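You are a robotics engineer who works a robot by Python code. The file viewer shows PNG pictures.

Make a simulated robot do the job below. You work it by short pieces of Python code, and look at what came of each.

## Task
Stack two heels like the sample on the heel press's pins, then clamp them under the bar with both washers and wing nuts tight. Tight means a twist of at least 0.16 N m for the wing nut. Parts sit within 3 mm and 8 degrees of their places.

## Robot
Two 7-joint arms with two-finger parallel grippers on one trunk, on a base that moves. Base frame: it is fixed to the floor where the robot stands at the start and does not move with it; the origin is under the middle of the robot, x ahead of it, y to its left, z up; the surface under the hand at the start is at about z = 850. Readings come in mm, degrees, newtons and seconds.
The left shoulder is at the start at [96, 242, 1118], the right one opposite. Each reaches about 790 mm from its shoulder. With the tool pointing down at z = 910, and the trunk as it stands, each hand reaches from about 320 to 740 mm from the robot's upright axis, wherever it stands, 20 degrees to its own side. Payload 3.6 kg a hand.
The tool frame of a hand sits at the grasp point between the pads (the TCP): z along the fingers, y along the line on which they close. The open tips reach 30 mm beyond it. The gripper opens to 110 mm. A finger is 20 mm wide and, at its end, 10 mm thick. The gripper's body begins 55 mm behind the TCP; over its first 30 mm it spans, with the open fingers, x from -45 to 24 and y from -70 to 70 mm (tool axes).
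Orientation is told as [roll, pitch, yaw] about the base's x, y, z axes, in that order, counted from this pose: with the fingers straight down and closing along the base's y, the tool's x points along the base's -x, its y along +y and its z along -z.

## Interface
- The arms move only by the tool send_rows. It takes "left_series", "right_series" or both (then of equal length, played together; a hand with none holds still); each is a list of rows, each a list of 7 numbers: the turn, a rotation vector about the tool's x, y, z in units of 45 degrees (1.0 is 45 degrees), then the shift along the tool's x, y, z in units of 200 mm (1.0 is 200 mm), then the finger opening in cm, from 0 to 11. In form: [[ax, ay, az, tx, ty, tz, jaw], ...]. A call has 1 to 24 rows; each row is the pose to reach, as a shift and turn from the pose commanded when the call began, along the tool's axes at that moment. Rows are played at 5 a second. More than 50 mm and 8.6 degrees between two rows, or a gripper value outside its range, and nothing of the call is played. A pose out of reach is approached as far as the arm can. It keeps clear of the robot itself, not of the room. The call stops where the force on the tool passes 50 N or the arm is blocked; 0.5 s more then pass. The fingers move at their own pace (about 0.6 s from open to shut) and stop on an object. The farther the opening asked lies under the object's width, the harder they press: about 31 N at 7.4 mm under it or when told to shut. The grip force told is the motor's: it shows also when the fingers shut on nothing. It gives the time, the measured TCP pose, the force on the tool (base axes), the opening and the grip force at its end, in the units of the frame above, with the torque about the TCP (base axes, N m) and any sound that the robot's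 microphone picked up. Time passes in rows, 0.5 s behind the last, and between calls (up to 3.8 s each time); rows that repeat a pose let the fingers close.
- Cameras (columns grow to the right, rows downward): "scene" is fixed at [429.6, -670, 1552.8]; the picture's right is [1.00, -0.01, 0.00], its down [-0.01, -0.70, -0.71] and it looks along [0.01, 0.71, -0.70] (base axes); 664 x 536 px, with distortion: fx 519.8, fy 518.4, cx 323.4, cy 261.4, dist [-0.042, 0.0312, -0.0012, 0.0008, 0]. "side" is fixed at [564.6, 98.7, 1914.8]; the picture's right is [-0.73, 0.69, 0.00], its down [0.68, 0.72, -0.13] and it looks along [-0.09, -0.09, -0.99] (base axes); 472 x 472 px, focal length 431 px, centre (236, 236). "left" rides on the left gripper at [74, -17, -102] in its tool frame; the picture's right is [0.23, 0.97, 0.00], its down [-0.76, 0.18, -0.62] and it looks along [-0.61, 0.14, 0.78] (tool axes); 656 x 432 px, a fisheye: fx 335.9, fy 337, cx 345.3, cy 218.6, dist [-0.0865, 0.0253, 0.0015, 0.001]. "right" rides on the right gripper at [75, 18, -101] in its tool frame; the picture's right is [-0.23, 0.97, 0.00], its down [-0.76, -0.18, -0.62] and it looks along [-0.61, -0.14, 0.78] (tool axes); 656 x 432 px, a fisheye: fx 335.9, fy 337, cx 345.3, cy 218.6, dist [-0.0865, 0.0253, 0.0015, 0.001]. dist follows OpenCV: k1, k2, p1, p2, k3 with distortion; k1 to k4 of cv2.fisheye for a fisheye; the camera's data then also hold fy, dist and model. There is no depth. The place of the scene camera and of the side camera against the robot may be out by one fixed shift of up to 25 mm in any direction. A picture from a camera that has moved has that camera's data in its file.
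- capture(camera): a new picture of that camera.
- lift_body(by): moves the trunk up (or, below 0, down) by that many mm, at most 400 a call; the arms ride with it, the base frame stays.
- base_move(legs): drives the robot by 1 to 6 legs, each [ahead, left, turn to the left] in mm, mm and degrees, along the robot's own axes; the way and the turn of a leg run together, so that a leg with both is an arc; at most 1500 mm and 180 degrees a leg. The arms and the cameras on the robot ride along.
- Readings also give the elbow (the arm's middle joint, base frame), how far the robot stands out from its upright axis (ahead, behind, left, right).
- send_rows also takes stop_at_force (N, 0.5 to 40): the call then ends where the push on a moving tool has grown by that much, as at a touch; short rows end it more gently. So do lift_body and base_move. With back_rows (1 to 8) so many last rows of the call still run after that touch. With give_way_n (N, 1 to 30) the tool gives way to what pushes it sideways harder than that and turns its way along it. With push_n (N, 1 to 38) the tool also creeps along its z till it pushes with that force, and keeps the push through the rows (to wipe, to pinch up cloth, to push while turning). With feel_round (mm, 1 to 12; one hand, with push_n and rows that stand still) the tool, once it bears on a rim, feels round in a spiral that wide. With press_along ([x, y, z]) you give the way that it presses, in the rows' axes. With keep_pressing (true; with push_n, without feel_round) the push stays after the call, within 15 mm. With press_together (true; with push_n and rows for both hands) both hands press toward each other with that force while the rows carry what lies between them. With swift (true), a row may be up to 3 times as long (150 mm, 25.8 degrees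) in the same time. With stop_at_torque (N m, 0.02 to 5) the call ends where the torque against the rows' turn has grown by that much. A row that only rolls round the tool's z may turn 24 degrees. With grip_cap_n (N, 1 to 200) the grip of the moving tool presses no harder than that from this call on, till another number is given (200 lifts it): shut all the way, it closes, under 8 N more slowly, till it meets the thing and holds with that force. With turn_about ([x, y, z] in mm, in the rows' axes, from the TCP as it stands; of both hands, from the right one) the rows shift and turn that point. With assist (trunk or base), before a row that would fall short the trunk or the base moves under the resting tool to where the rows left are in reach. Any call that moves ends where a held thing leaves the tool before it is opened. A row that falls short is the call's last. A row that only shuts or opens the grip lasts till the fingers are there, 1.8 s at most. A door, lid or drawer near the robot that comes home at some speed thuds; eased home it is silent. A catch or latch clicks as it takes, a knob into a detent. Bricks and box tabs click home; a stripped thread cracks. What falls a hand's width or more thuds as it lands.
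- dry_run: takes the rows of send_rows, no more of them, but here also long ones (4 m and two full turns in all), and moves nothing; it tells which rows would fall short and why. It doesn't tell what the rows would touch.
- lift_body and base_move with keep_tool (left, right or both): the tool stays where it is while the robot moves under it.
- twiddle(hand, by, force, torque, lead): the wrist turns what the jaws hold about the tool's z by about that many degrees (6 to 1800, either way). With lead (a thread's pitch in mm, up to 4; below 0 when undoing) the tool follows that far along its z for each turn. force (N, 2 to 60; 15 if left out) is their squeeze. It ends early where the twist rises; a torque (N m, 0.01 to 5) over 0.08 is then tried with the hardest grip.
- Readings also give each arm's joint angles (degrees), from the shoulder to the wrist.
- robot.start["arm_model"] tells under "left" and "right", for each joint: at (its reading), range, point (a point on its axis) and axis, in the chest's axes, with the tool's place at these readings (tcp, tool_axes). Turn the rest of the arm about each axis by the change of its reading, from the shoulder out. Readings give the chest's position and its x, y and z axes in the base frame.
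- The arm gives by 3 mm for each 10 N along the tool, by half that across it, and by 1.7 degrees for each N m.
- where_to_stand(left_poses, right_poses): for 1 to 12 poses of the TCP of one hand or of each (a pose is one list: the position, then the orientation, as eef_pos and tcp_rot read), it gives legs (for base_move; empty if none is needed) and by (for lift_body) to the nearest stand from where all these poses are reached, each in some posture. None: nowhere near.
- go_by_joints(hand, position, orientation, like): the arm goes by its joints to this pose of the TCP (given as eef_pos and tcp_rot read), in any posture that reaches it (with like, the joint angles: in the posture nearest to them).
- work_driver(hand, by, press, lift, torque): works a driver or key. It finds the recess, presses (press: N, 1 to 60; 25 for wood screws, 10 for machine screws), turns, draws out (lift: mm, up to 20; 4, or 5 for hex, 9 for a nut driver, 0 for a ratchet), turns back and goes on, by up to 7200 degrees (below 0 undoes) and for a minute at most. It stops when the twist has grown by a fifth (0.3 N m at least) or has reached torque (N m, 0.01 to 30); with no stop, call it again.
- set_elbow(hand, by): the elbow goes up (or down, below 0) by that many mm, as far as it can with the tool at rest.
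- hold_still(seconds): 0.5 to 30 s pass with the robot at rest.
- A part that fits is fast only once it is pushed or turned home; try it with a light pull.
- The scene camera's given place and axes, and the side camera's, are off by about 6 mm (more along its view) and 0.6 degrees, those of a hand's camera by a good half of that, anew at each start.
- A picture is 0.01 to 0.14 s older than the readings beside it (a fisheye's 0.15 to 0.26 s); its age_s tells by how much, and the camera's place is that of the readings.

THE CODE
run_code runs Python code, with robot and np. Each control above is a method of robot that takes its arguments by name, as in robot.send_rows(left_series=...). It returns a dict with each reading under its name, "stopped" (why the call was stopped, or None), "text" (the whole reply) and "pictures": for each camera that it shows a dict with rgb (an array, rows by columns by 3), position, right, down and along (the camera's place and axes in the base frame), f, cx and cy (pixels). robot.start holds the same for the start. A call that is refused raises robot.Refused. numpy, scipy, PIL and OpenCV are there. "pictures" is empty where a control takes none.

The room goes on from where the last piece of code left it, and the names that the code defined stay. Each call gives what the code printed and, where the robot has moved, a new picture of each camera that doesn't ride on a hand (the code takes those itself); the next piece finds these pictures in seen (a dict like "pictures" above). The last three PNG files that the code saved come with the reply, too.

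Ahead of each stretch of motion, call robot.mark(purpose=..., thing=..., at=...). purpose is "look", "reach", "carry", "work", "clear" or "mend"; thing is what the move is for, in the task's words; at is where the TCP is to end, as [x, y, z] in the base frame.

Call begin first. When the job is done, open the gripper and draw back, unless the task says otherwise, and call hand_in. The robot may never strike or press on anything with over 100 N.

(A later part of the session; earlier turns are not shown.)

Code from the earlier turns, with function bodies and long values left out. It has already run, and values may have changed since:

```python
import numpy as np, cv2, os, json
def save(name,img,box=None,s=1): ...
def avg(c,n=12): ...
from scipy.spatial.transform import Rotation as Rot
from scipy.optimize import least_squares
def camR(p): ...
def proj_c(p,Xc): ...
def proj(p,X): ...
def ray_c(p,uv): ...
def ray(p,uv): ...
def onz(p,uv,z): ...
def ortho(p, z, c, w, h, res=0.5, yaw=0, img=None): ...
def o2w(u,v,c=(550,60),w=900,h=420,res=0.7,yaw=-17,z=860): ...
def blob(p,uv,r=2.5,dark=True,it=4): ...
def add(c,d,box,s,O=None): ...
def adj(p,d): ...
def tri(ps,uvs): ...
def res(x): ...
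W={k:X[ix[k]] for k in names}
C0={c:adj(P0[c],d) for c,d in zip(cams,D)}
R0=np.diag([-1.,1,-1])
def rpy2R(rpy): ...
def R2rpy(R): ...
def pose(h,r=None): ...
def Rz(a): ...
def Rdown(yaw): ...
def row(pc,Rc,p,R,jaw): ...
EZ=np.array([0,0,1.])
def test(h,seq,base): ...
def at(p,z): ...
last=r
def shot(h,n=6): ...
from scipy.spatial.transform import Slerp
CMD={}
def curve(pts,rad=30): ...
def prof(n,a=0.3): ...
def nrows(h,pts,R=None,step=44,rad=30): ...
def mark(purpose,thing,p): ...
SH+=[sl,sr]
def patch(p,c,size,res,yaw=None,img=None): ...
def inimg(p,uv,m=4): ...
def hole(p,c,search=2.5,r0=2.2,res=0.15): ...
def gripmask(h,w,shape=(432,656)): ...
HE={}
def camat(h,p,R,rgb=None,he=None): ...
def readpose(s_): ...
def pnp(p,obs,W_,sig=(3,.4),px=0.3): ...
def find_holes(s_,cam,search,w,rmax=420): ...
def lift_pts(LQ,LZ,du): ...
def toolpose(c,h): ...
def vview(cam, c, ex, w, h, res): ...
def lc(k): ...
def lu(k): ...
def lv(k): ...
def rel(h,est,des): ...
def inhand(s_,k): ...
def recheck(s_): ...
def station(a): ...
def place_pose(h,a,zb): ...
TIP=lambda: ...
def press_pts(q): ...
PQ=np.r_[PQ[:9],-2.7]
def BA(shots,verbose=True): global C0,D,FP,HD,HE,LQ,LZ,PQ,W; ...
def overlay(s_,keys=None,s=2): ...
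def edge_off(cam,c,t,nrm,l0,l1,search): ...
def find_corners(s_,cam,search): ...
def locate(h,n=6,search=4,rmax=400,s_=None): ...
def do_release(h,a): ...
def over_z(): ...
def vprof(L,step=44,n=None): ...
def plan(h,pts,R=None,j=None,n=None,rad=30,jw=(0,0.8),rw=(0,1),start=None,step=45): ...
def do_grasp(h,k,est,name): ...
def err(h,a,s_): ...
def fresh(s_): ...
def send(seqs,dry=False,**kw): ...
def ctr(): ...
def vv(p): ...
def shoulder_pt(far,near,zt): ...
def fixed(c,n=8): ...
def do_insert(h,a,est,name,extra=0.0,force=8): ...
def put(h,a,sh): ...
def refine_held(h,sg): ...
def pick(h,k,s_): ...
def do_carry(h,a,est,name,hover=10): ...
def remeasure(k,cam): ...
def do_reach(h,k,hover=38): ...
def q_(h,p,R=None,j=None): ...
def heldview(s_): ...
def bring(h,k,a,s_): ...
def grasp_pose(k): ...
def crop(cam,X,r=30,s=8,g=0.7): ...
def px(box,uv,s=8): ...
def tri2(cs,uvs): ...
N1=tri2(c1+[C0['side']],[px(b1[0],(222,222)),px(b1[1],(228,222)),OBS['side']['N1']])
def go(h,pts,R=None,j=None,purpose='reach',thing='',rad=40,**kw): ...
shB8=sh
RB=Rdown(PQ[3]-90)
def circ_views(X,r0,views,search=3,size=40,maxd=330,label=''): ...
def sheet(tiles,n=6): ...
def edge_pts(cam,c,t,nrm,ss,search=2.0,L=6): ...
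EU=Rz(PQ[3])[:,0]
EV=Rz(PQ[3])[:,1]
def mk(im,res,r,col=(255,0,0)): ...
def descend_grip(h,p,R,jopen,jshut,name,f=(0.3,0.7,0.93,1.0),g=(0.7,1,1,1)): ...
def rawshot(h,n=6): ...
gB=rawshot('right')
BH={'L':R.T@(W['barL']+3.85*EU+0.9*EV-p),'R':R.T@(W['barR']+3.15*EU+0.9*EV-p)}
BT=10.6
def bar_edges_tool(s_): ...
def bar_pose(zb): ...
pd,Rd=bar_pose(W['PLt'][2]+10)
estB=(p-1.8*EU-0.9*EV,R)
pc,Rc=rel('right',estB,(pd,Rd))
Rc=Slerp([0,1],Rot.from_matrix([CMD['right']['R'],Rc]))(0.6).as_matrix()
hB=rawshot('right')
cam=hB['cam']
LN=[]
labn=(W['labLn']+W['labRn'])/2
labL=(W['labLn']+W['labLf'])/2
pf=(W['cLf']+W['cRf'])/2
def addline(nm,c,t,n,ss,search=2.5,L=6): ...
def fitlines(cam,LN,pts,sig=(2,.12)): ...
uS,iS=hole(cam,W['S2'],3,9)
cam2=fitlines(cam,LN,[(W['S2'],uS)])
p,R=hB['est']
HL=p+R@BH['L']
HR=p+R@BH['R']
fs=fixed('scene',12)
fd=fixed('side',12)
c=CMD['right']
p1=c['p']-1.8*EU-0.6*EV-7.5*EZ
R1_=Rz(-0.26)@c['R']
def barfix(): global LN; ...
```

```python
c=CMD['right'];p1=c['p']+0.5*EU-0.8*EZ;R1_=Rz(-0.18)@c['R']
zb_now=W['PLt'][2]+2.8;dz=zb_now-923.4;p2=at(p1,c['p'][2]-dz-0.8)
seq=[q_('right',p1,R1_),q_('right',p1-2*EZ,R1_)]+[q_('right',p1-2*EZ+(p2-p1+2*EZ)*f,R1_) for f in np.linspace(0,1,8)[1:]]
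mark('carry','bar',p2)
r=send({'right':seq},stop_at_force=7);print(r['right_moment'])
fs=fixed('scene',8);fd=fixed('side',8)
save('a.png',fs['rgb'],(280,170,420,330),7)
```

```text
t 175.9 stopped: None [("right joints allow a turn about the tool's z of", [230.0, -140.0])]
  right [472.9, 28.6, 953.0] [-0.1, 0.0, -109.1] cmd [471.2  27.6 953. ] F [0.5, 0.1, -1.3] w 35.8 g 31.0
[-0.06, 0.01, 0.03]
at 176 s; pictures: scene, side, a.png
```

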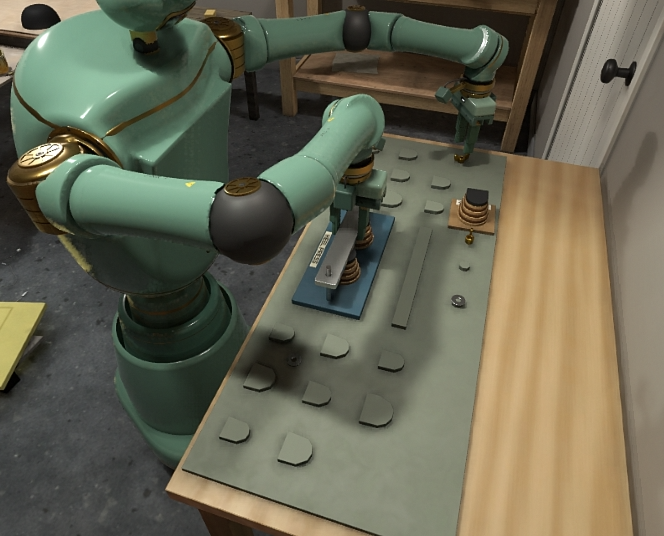

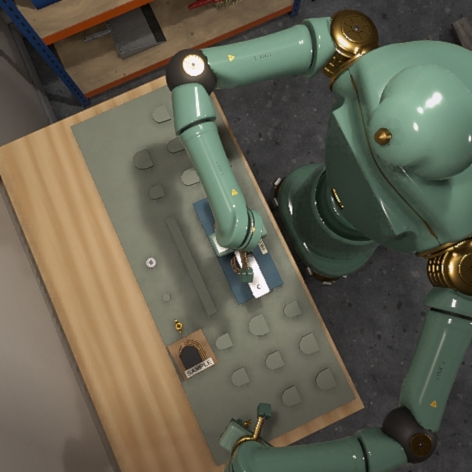

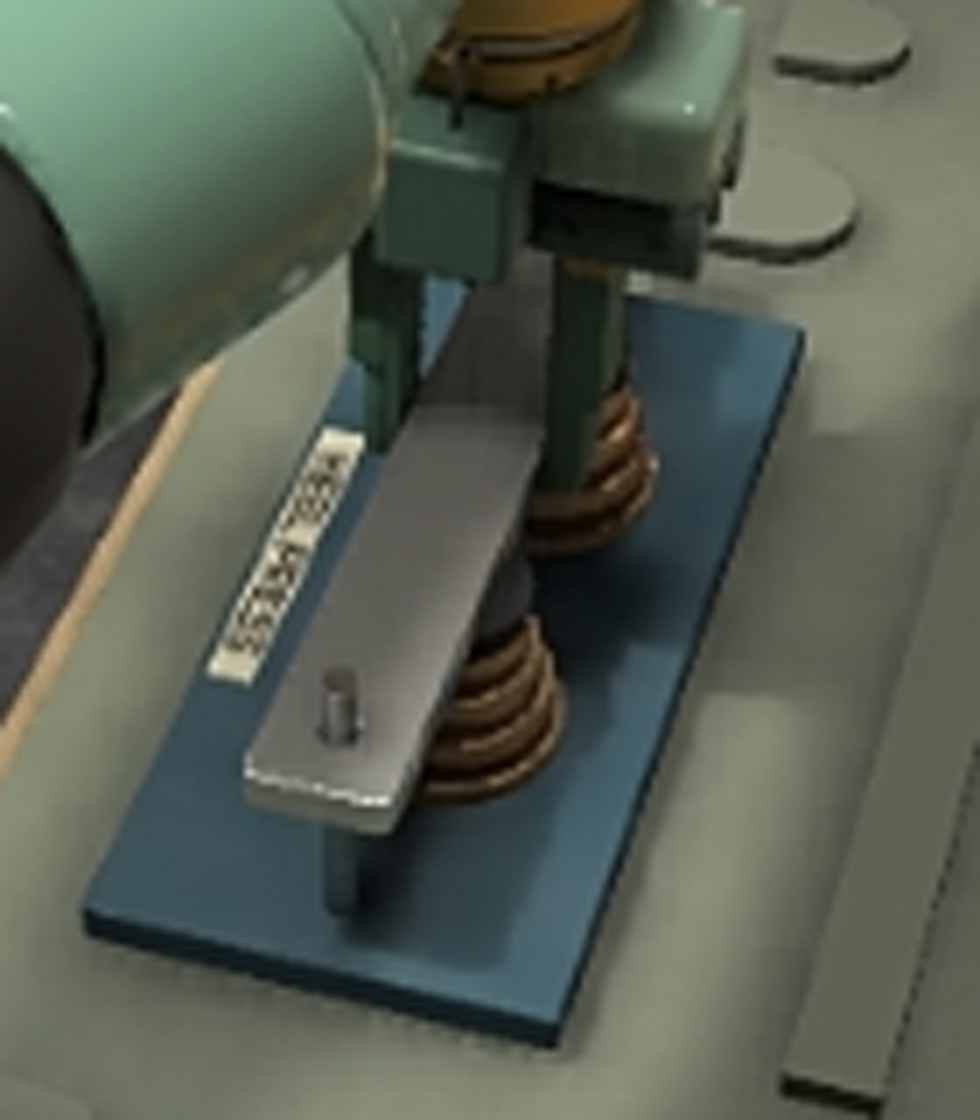

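```python
mark('clear','bar',CMD['right']['p'])
send({'right':[q_('right',CMD['right']['p'],j=46)]})
c=CMD['right']['p'];p=at(W['W1'],924)+[1.8,-0.5,0]
print(send({'right':[q_('right',at(c,985)),q_('right',p),q_('right',at(p,896)),q_('right',at(W['PLt'],1000)),q_('right',at(W['PLt'],965)),q_('right',at(W['PLt'],1000)),q_('right',at(W['W2'],1000)),q_('right',at(W['W2'],890)),q_('right',at(W['PRt'],1000)),q_('right',at(N1,950)),q_('right',at(N1,891)),q_('right',at(W['PRt'],990))]},dry=True))
go('right',[at(c,980),at(c+(p-c)*0.45,978),at(p,948),p],None,38,'reach','washer on the stand',rad=25,jw=(0.35,0.8))
sW=rawshot('right');print(sW['est'][0],R2rpy(sW['est'][1]))
save('a.png',sW['pic']['rgb'],s=2)
save('b.png',np.hstack([mk(patch(sW['cam'],W['W1'],40,0.07)[0],0.07,11.5),mk(patch(sW['cam'],W['S2'],40,0.07)[0],0.07,9)]))
fs=fixed('scene',8);save('c.png',fs['rgb'],(280,170,420,330),7)
```

```text
t 176.4 stopped: None [('left_mean force', [0.05, 0.02, 0.02]), ('right_mean force', [0.15, -0.29, -1.02]), ("right joints allow a turn about the tool's z of", [230.0, -140.0])]
  right [473.5, 29.4, 951.1] [0.0, 0.0, -109.0] cmd [471.2  27.6 953. ] F [-0.1, -0.1, -0.2] w 45.7 g 0.0
right hand would fall short: row 10, 11, 12 (row 10: joint 2 at its end (1 is at the shoulder); short by 60.0 mm and 0.0 degrees; another posture of the arm reaches the last pose; with assist the robot looks for a place from which the rows are in reach)
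t 178.6 stopped: None [("right joints allow a turn about the tool's z of", [260.0, -90.0])]
  right [656.3, -81.1, 923.9] [-0.1, 0.1, -109.1] cmd [655.9 -82.5 924. ] F [0.5, 0.4, -0.1] w 38.4 g 0.0
[655.5728955  -81.17281954 923.02517936] [-5.30679430e-02  1.27277372e-01 -1.09090141e+02]
at 179 s; pictures: scene, side, a.png, b.png, c.png
```

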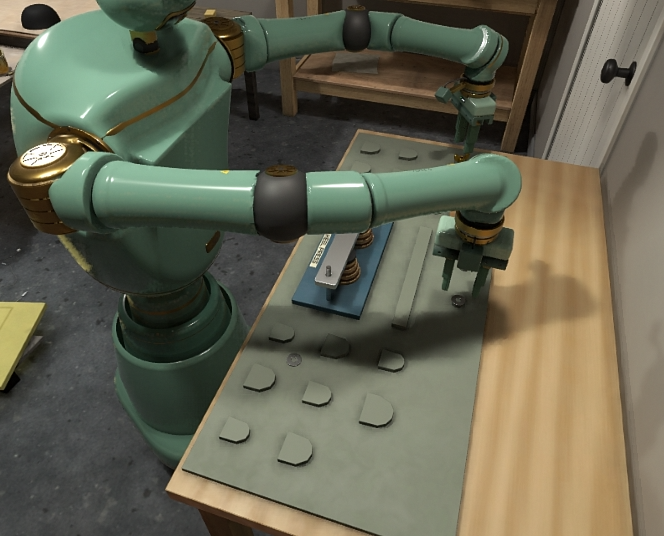

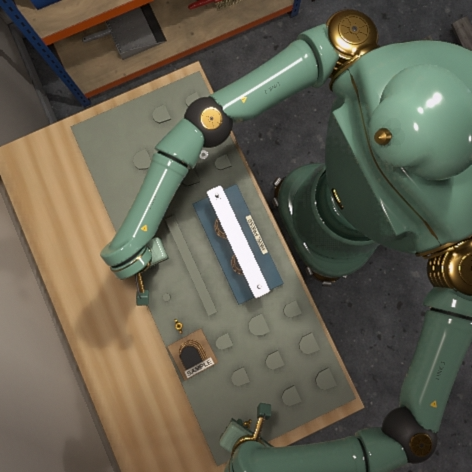

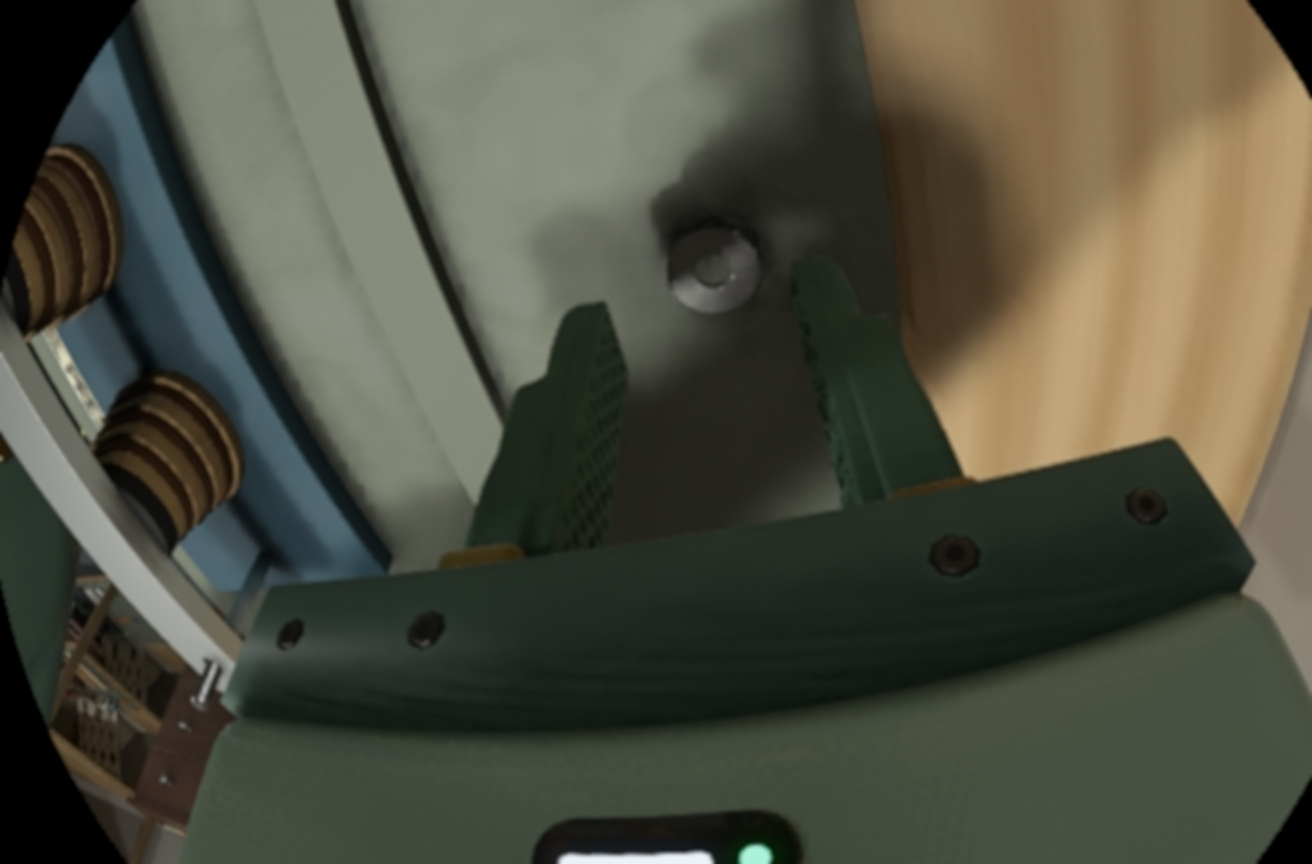

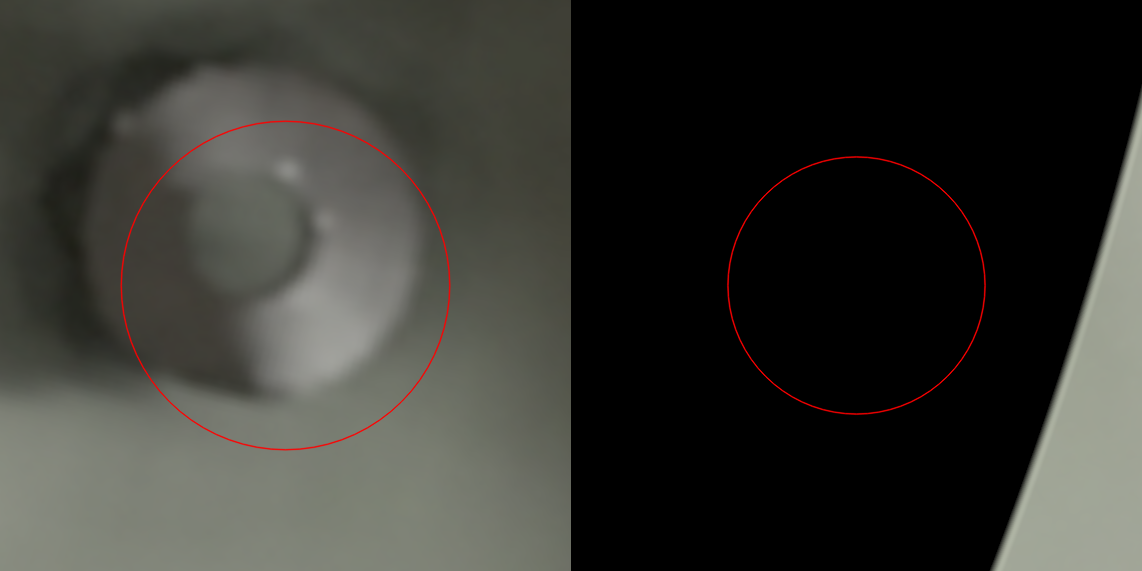

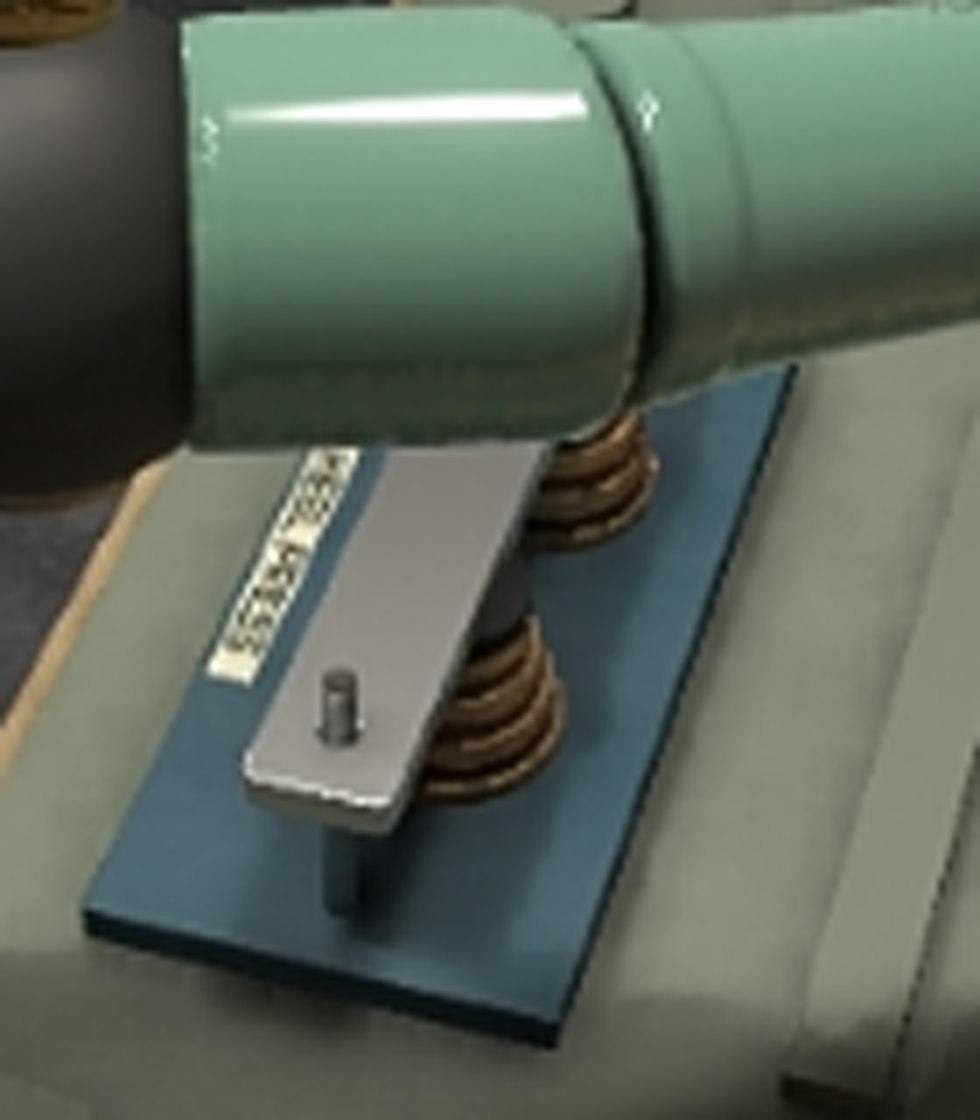

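```python
Wp=W['W1']+3.9*EU+2.25*EV
print([(s0,round(float(o),2)) for s0,o,u in edge_pts(sW['cam'],pf+3*EU,EV,EU,range(-100,1,20),3.5)])
p,R=rel('right',sW['est'],(at(Wp,896.2),RB));R=CMD['right']['R'];print(p)
descend_grip('right',p,R,33,10,'washer on the stand')
gW=rawshot('right');print(gW['est'][0],R2rpy(gW['est'][1]))
def toolview(s_,c,size=40,res=0.05,g=.6):
    cam=camat(s_['h'],np.zeros(3),R0,s_['pic']['rgb']);m=R0@np.array(c,float)
    im,_=ortho(cam,m[2],m,size,size,res,0,img=cam['rgb'].astype(np.float32));im=np.clip(im,0,255);im=(255*(im/max(im.max(),60))**g).astype(np.uint8);return im
def ring(im,res,rs,off=(0,0)):
    im=im.copy();n=im.shape[0]
    for r_ in rs: cv2.circle(im,(int(((n-1)/2+off[0]/res)*16),int(((n-1)/2+off[1]/res)*16)),int(r_/res*16),(255,0,0),1,cv2.LINE_AA,4)
    return im
zt=gW['est'][0][2]-870.2;print(zt)
save('a.png',gW['pic']['rgb'],s=2);save('b.png',ring(toolview(gW,[0,0,zt]),.05,[4.5,11.6]))
```

```text
[(-100, 2.66), (-80, 2.72), (-60, 2.83), (-40, 2.82), (-20, 2.81), (0, 2.82)]
[658.90763411 -82.46986207 897.17482064]
t 180.1 stopped: None [("right joints allow a turn about the tool's z of", [260.0, -90.0])]
  right [658.0, -80.5, 896.5] [-0.2, 0.1, -109.0] cmd [658.9 -82.5 897.2] F [-0.7, -0.5, 0.3] w 22.7 g 31.0
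[657.83805458 -79.88041758 896.11498451] [-1.97418192e-01  1.01458970e-01 -1.09014359e+02]
25.914984508790212
at 180 s; pictures: scene, side, a.png, b.png
```

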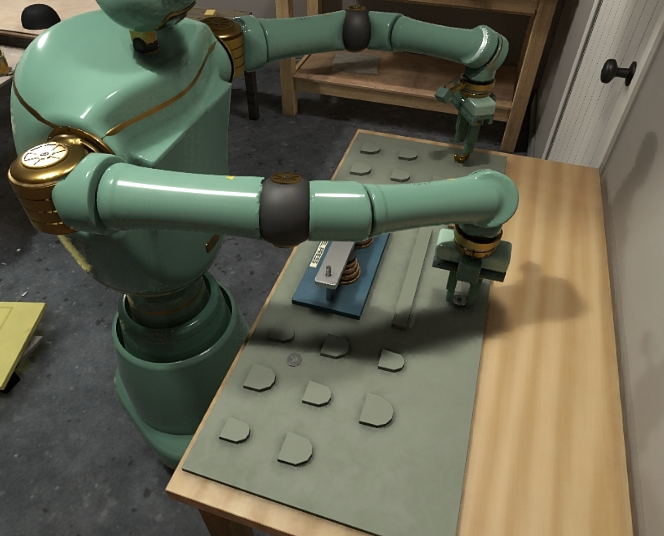

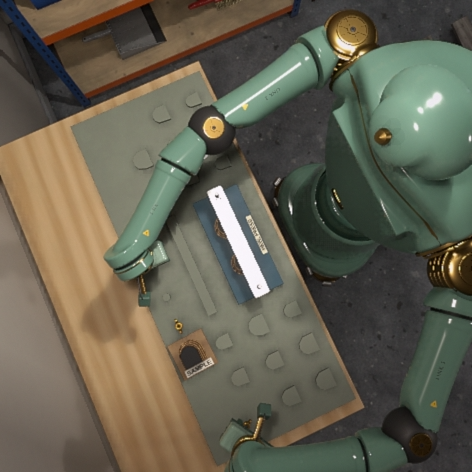

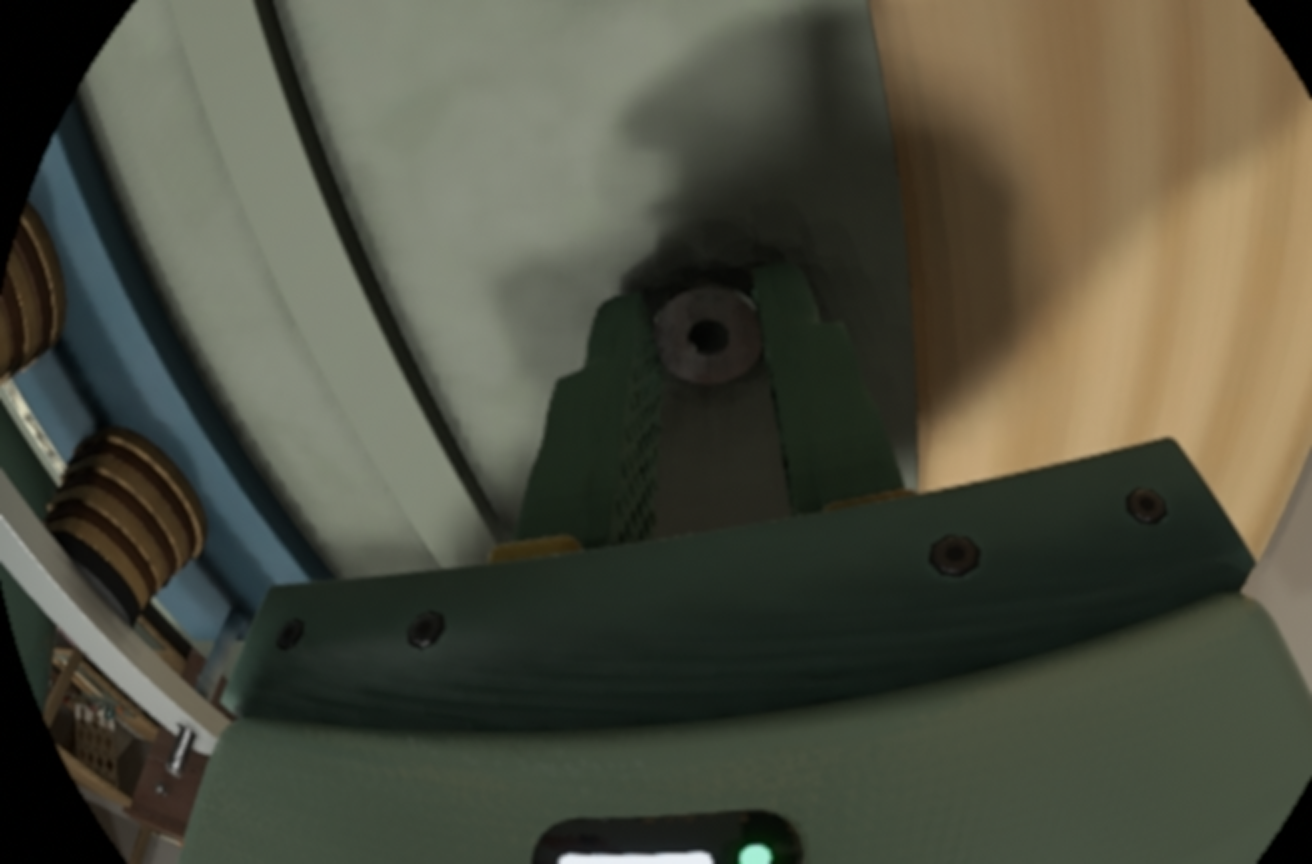

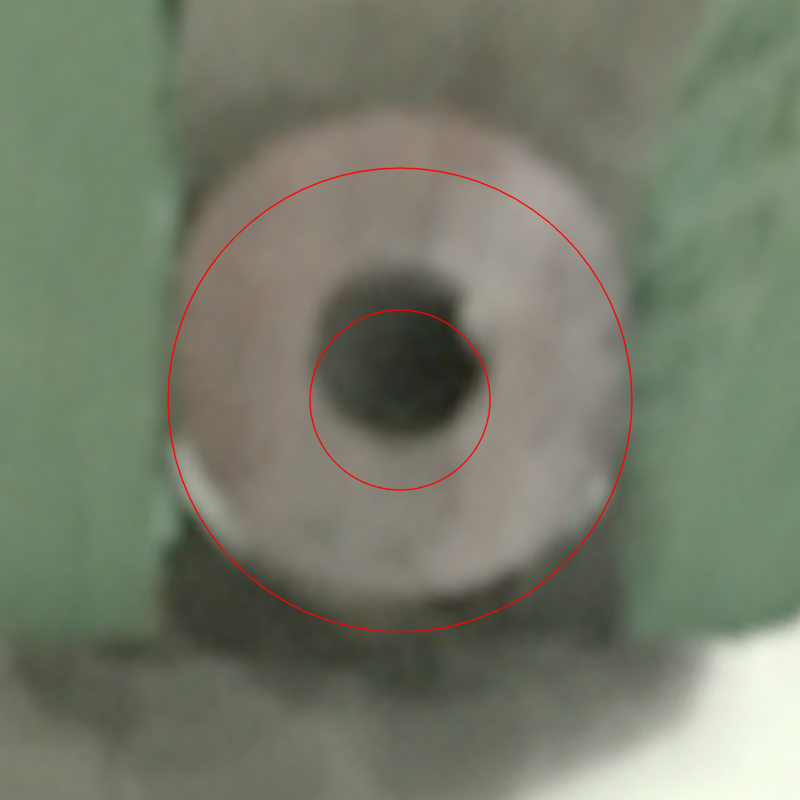

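```python
WH=np.array([-2.65,0.0,26.0])
pd=at(W['PLt'],W['PLt'][2]+10)-RB@WH;pc=pd-np.array([0.5,1.3,-1.5]);c=CMD['right']['p']
go('right',[at(c,935),at(c+(pc-c)*0.6,pc[2]+8),at(pc,pc[2]+8),pc],None,None,'carry','washer',rad=30)
hW=rawshot('right');print(hW['est'][0],R2rpy(hW['est'][1]))
save('a.png',overlay(hW));save('b.png',ring(toolview(hW,WH,60,.06),.06,[4.5,11.6]))
```

```text
t 182.6 stopped: None [("right joints allow a turn about the tool's z of", [230.0, -130.0])]
  right [508.9, 137.1, 987.8] [-0.2, 0.1, -109.0] cmd [508.8 137.5 988.8] F [0.3, 0.4, -0.9] w 22.7 g 31.4
[508.22217452 137.4101441  987.73638459] [  -0.13349671    0.12964335 -108.97406446]
at 183 s; pictures: scene, side, a.png, b.png
```

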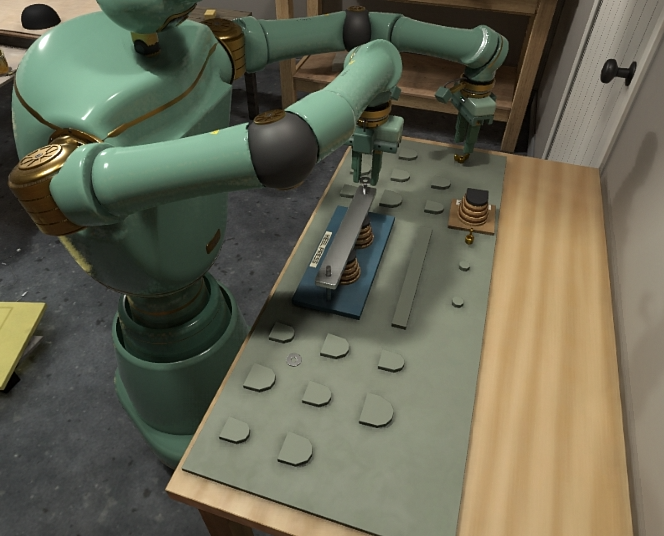

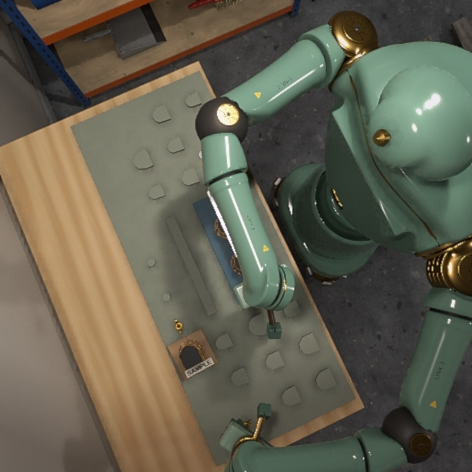

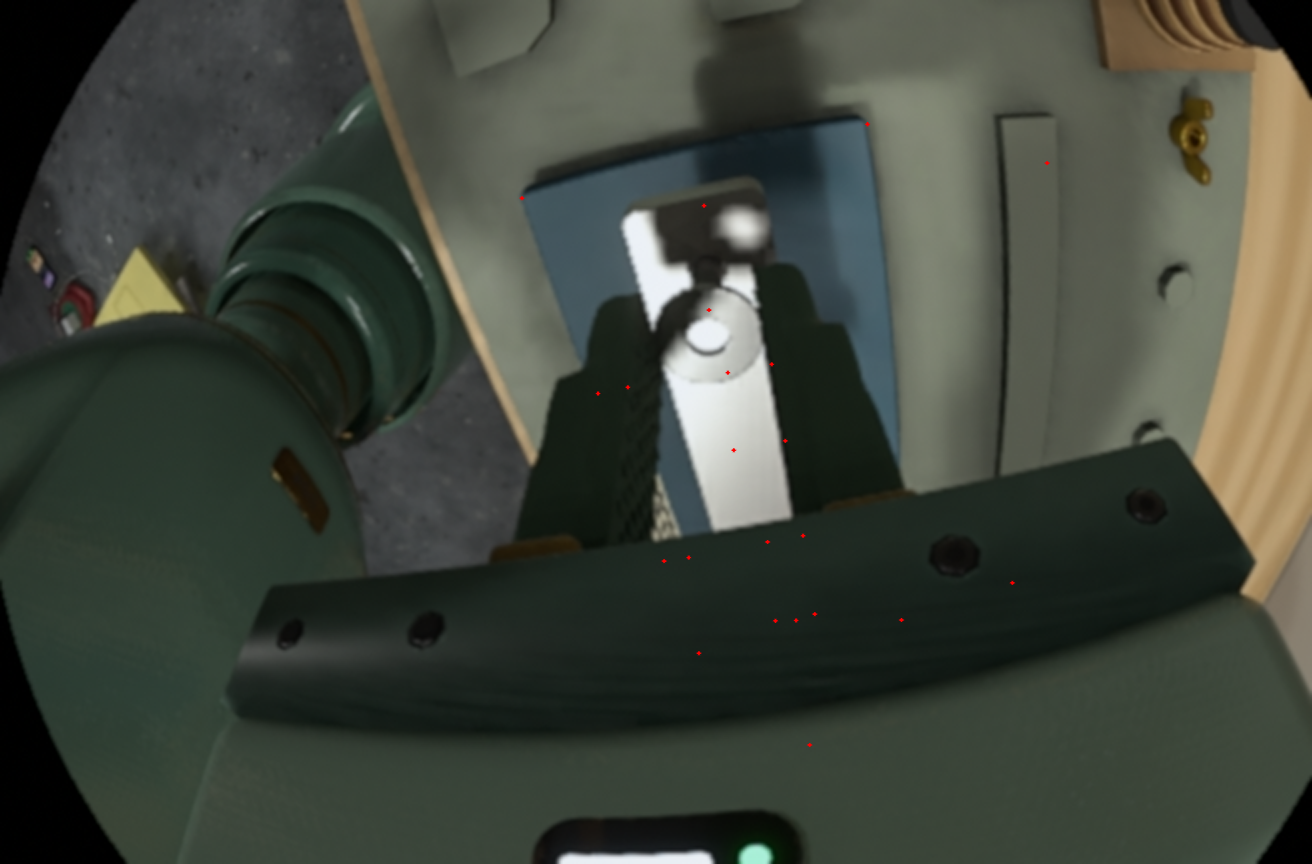

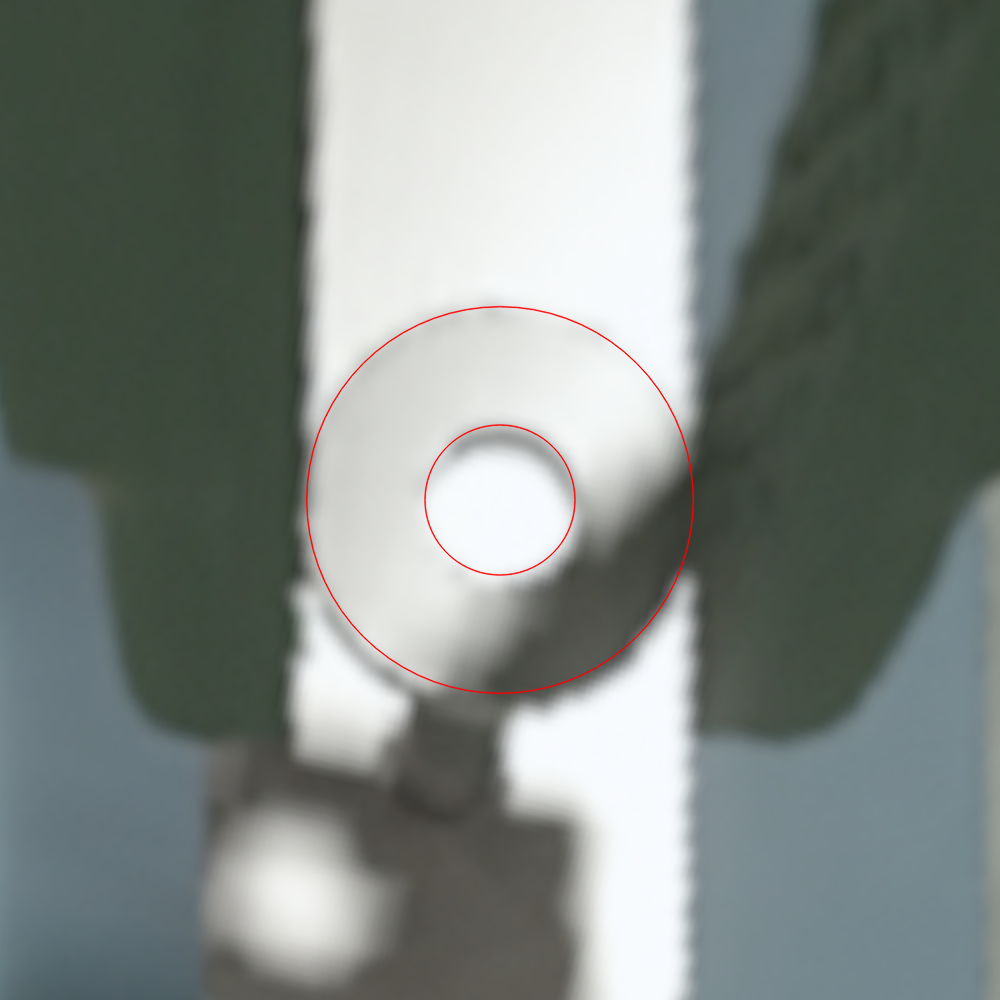

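```python
print([(k,round(float((W[k]-ctr())@EU),2),round(float(vv(W[k])),2)) for k in ('cLn','cRn','cLf','cRf')])
# plate edges as seen in well fixed views
for s_ in (SH[7],SH[10],shB8):
    for nm,c,t,n,ss in (('far',ctr()+56.7*EU,EV,EU,[-120,-105,105,120]),('near',ctr()-61*EU,EV,EU,[-120,-105,105,120]),('L',ctr()+133.8*EV,EU,EV,[-50,-35,45]),('R',ctr()-133.8*EV,EU,EV,[-50,-35,45])):
        print(s_['h'],nm,[(s0,round(float(o),2)) for s0,o,u in edge_pts(s_['cam'],c,t,n,ss,1.8)])
cam=hW['cam']
for nm,c,t,n,ss in (('far',ctr()+56.7*EU,EV,EU,[10,30,50,70,90,110,125]),('near',ctr()-61*EU,EV,EU,[80,95,110,125]),('L',ctr()+133.8*EV,EU,EV,[-55,-45,-35,-20,0,20,40,50])):
    print(nm,[(s0,round(float(o),2)) for s0,o,u in edge_pts(cam,c,t,n,ss,2.5)])
save('a.png',np.hstack([mk(patch(cam,at(W['PLt'],934),50,0.07)[0],0.07,4),mk(patch(cam,ctr()+133.8*EV,130,0.182)[0],0.182,1)]))
```

```text
[('cLn', -61.4, 133.78), ('cRn', -61.02, -133.51), ('cLf', 56.61, 133.66), ('cRf', 56.8, -133.96)]
left far [(-120, 0.07), (-105, 0.17), (105, 0.19)]
left near [(-120, -1.29), (-105, -1.19), (105, -1.66), (120, -1.68)]
left L [(-50, 0.55), (-35, 0.64), (45, 0.25)]
left R [(-50, -0.25), (-35, -0.02), (45, -0.3)]
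left far [(-120, 0.22), (105, -0.08), (120, -0.03)]
left near [(-120, -1.73), (-105, -1.8), (105, -1.76), (120, -1.86)]
left L [(-50, 0.35), (-35, 0.21), (45, -0.25)]
left R [(-50, -1.13), (-35, -0.93), (45, -1.13)]
right far [(105, -0.18), (120, -0.12)]
right near [(-120, -1.86), (-105, -1.85), (105, -0.84), (120, -0.97)]
right L [(-50, 0.19), (-35, -0.08), (45, -0.22)]
right R [(-50, -0.59), (-35, -0.57), (45, -1.33)]
far [(10, 0.65), (30, 0.61), (50, 0.08), (70, 0.18), (90, -1.61), (110, -1.42), (125, -1.44)]
near [(80, -1.04), (95, -1.06), (110, -1.15), (125, -1.09)]
L [(-55, 1.24), (-45, 1.23), (-35, 1.32), (-20, 1.28), (0, 1.58), (20, 2.54), (40, 1.72), (50, 1.73)]
at 183 s; pictures: a.png
```

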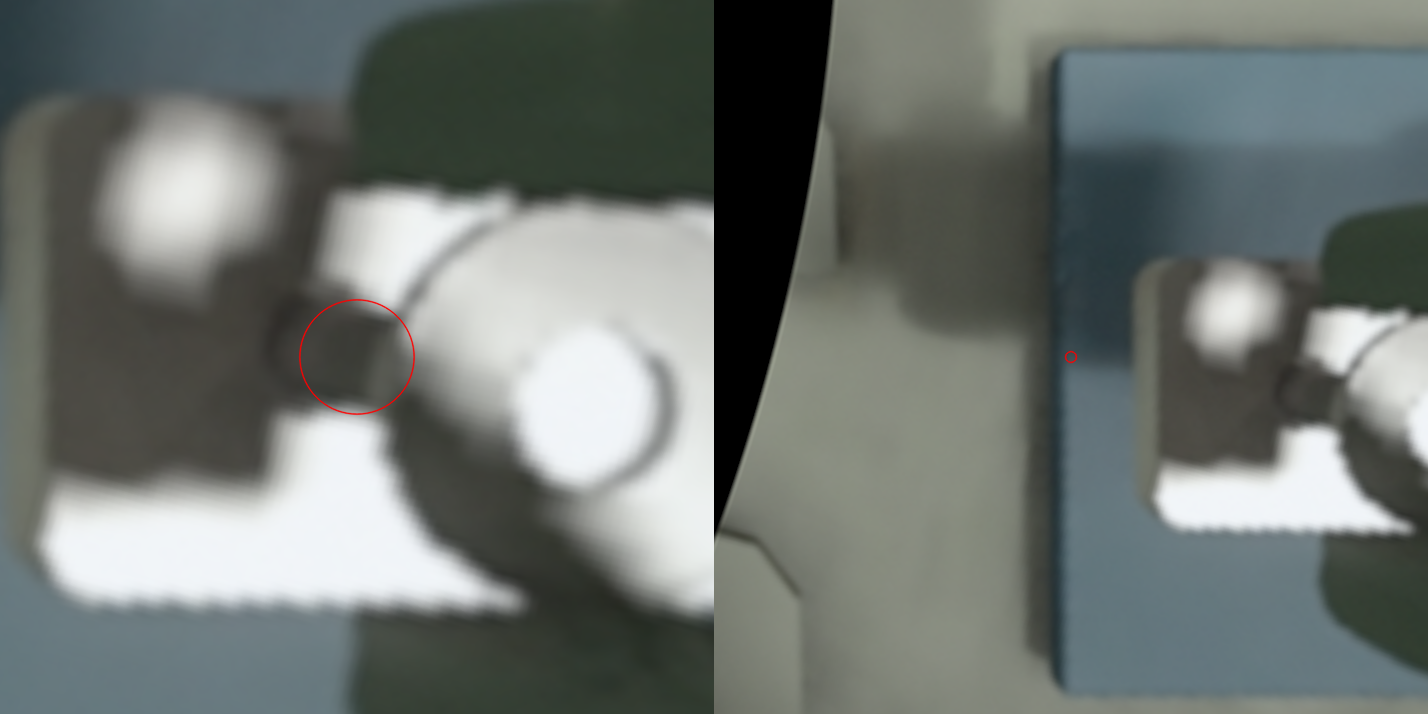

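```python
p,R=hW['est'];tgt=W['PLt']+0.15*EU+0.8*EV;e=(p+R@WH-tgt);print(e@EU,e@EV,e[2])
c=CMD['right'];p1=c['p']-e*[1,1,0]-4*EZ
p2=at(p1,c['p'][2]-(p[2]-30-934.6))
seq=[q_('right',p1)]+[q_('right',p1+(p2-p1)*f) for f in np.linspace(0,1,7)[1:]]
mark('carry','washer',p2)
r=send({'right':seq},stop_at_force=4);print(r['right_moment'])
s2=rawshot('right');save('b.png',ring(toolview(s2,WH,60,.06),.06,[4.5,11.6]))
fs=fixed('scene',8);save('c.png',fs['rgb'],(335,160,400,220),12)
```

```text
-0.7617655380159902 -2.3971337082821087 10.41868102364083
t 184.0 stopped: stopped in row 4 (right hand): the force on the tool changed by as much as was asked; the commanded pose now lies on the row's line, as far along as the tool got [("right joints allow a turn about the tool's z of", [230.0, -130.0]), ('stopped in row 4 (right hand)', "the force on the tool changed by as much as was asked; the commanded pose now lies on the row's line, as far along as the tool got")]
  right [511.5, 140.7, 979.4] [-0.2, 0.0, -109.0] cmd [511.5 140.7 979.4] F [-0.3, 0.9, -0.3] w 21.7 g 31.5
[-0.02, 0.01, 0.02]
at 184 s; pictures: scene, side, b.png, c.png
```

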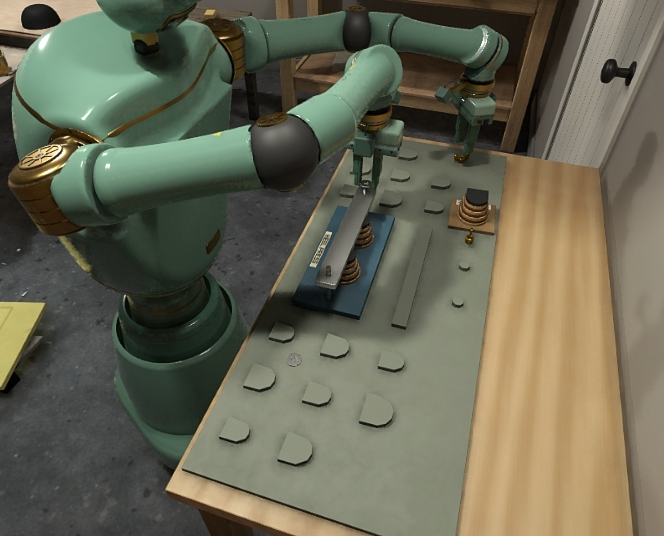

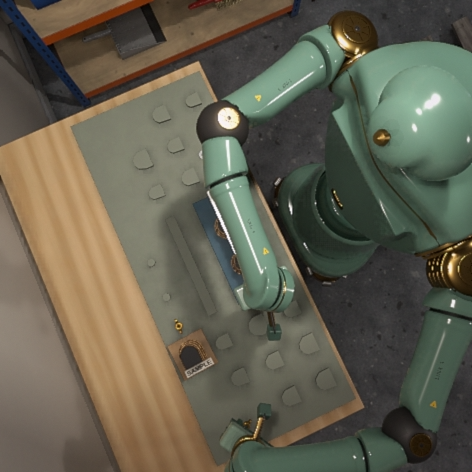

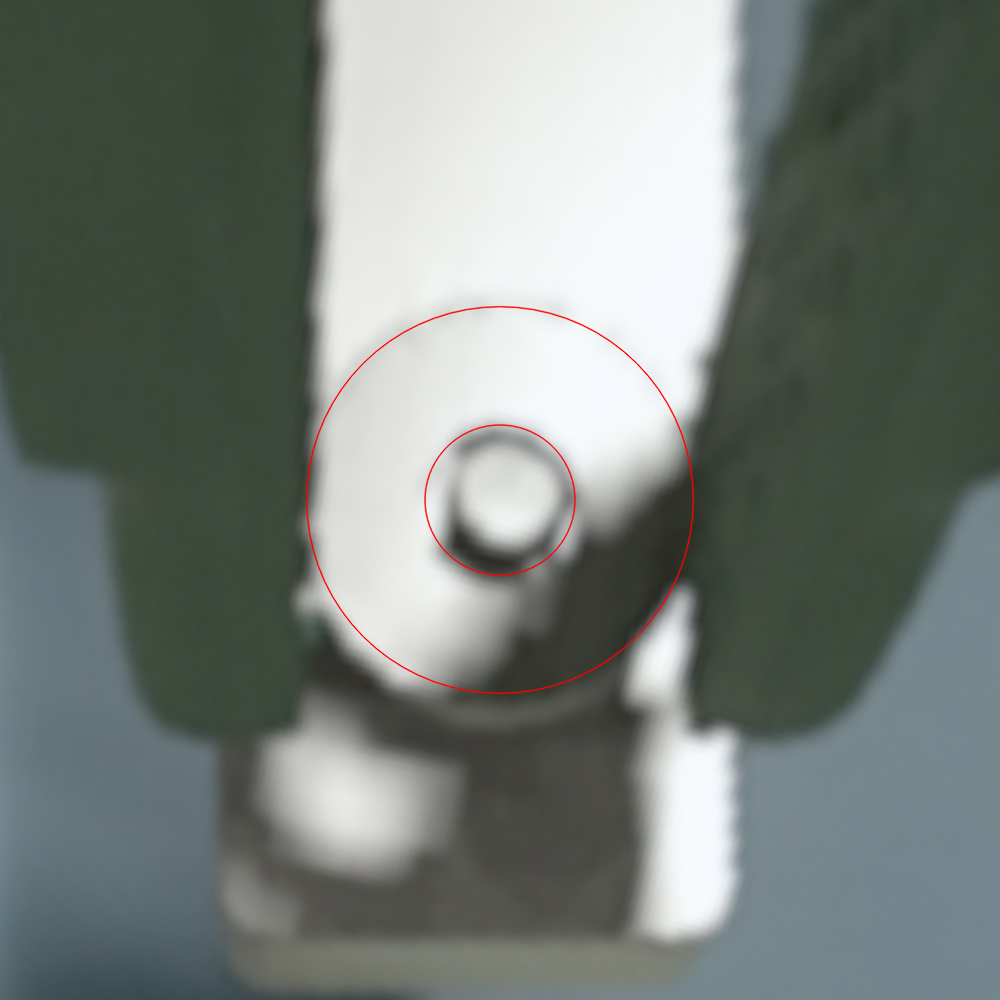

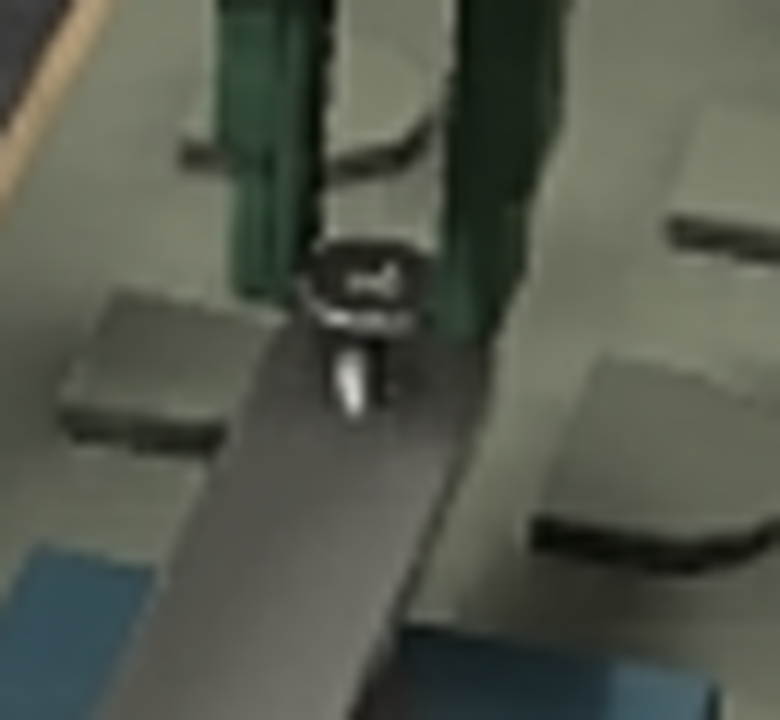

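```python
c=CMD['right'];p1=c['p']-1.2*EV-0.6*EU+0.2*EZ;p2=at(p1,965.5)
seq=[q_('right',p1),q_('right',p1-1.0*EZ),q_('right',p1-2.5*EZ)]+[q_('right',p1-2.5*EZ+(p2-p1+2.5*EZ)*f) for f in np.linspace(0,1,4)[1:]]
mark('carry','washer',p2)
r=send({'right':seq},stop_at_force=6);print(r['right_moment'])
s2=rawshot('right');save('b.png',ring(toolview(s2,WH,60,.06),.06,[4.5,11.6]))
fs=fixed('scene',8);save('c.png',fs['rgb'],(335,160,400,220),12)
```

```text
t 185.7 stopped: None [("right joints allow a turn about the tool's z of", [230.0, -140.0])]
  right [511.1, 138.9, 966.6] [-0.2, 0.0, -109.0] cmd [510.5 139.8 965.5] F [0.1, -1.1, 0.7] w 21.7 g 31.1
[-0.04, 0.0, -0.01]
at 186 s; pictures: scene, side, b.png, c.png
```

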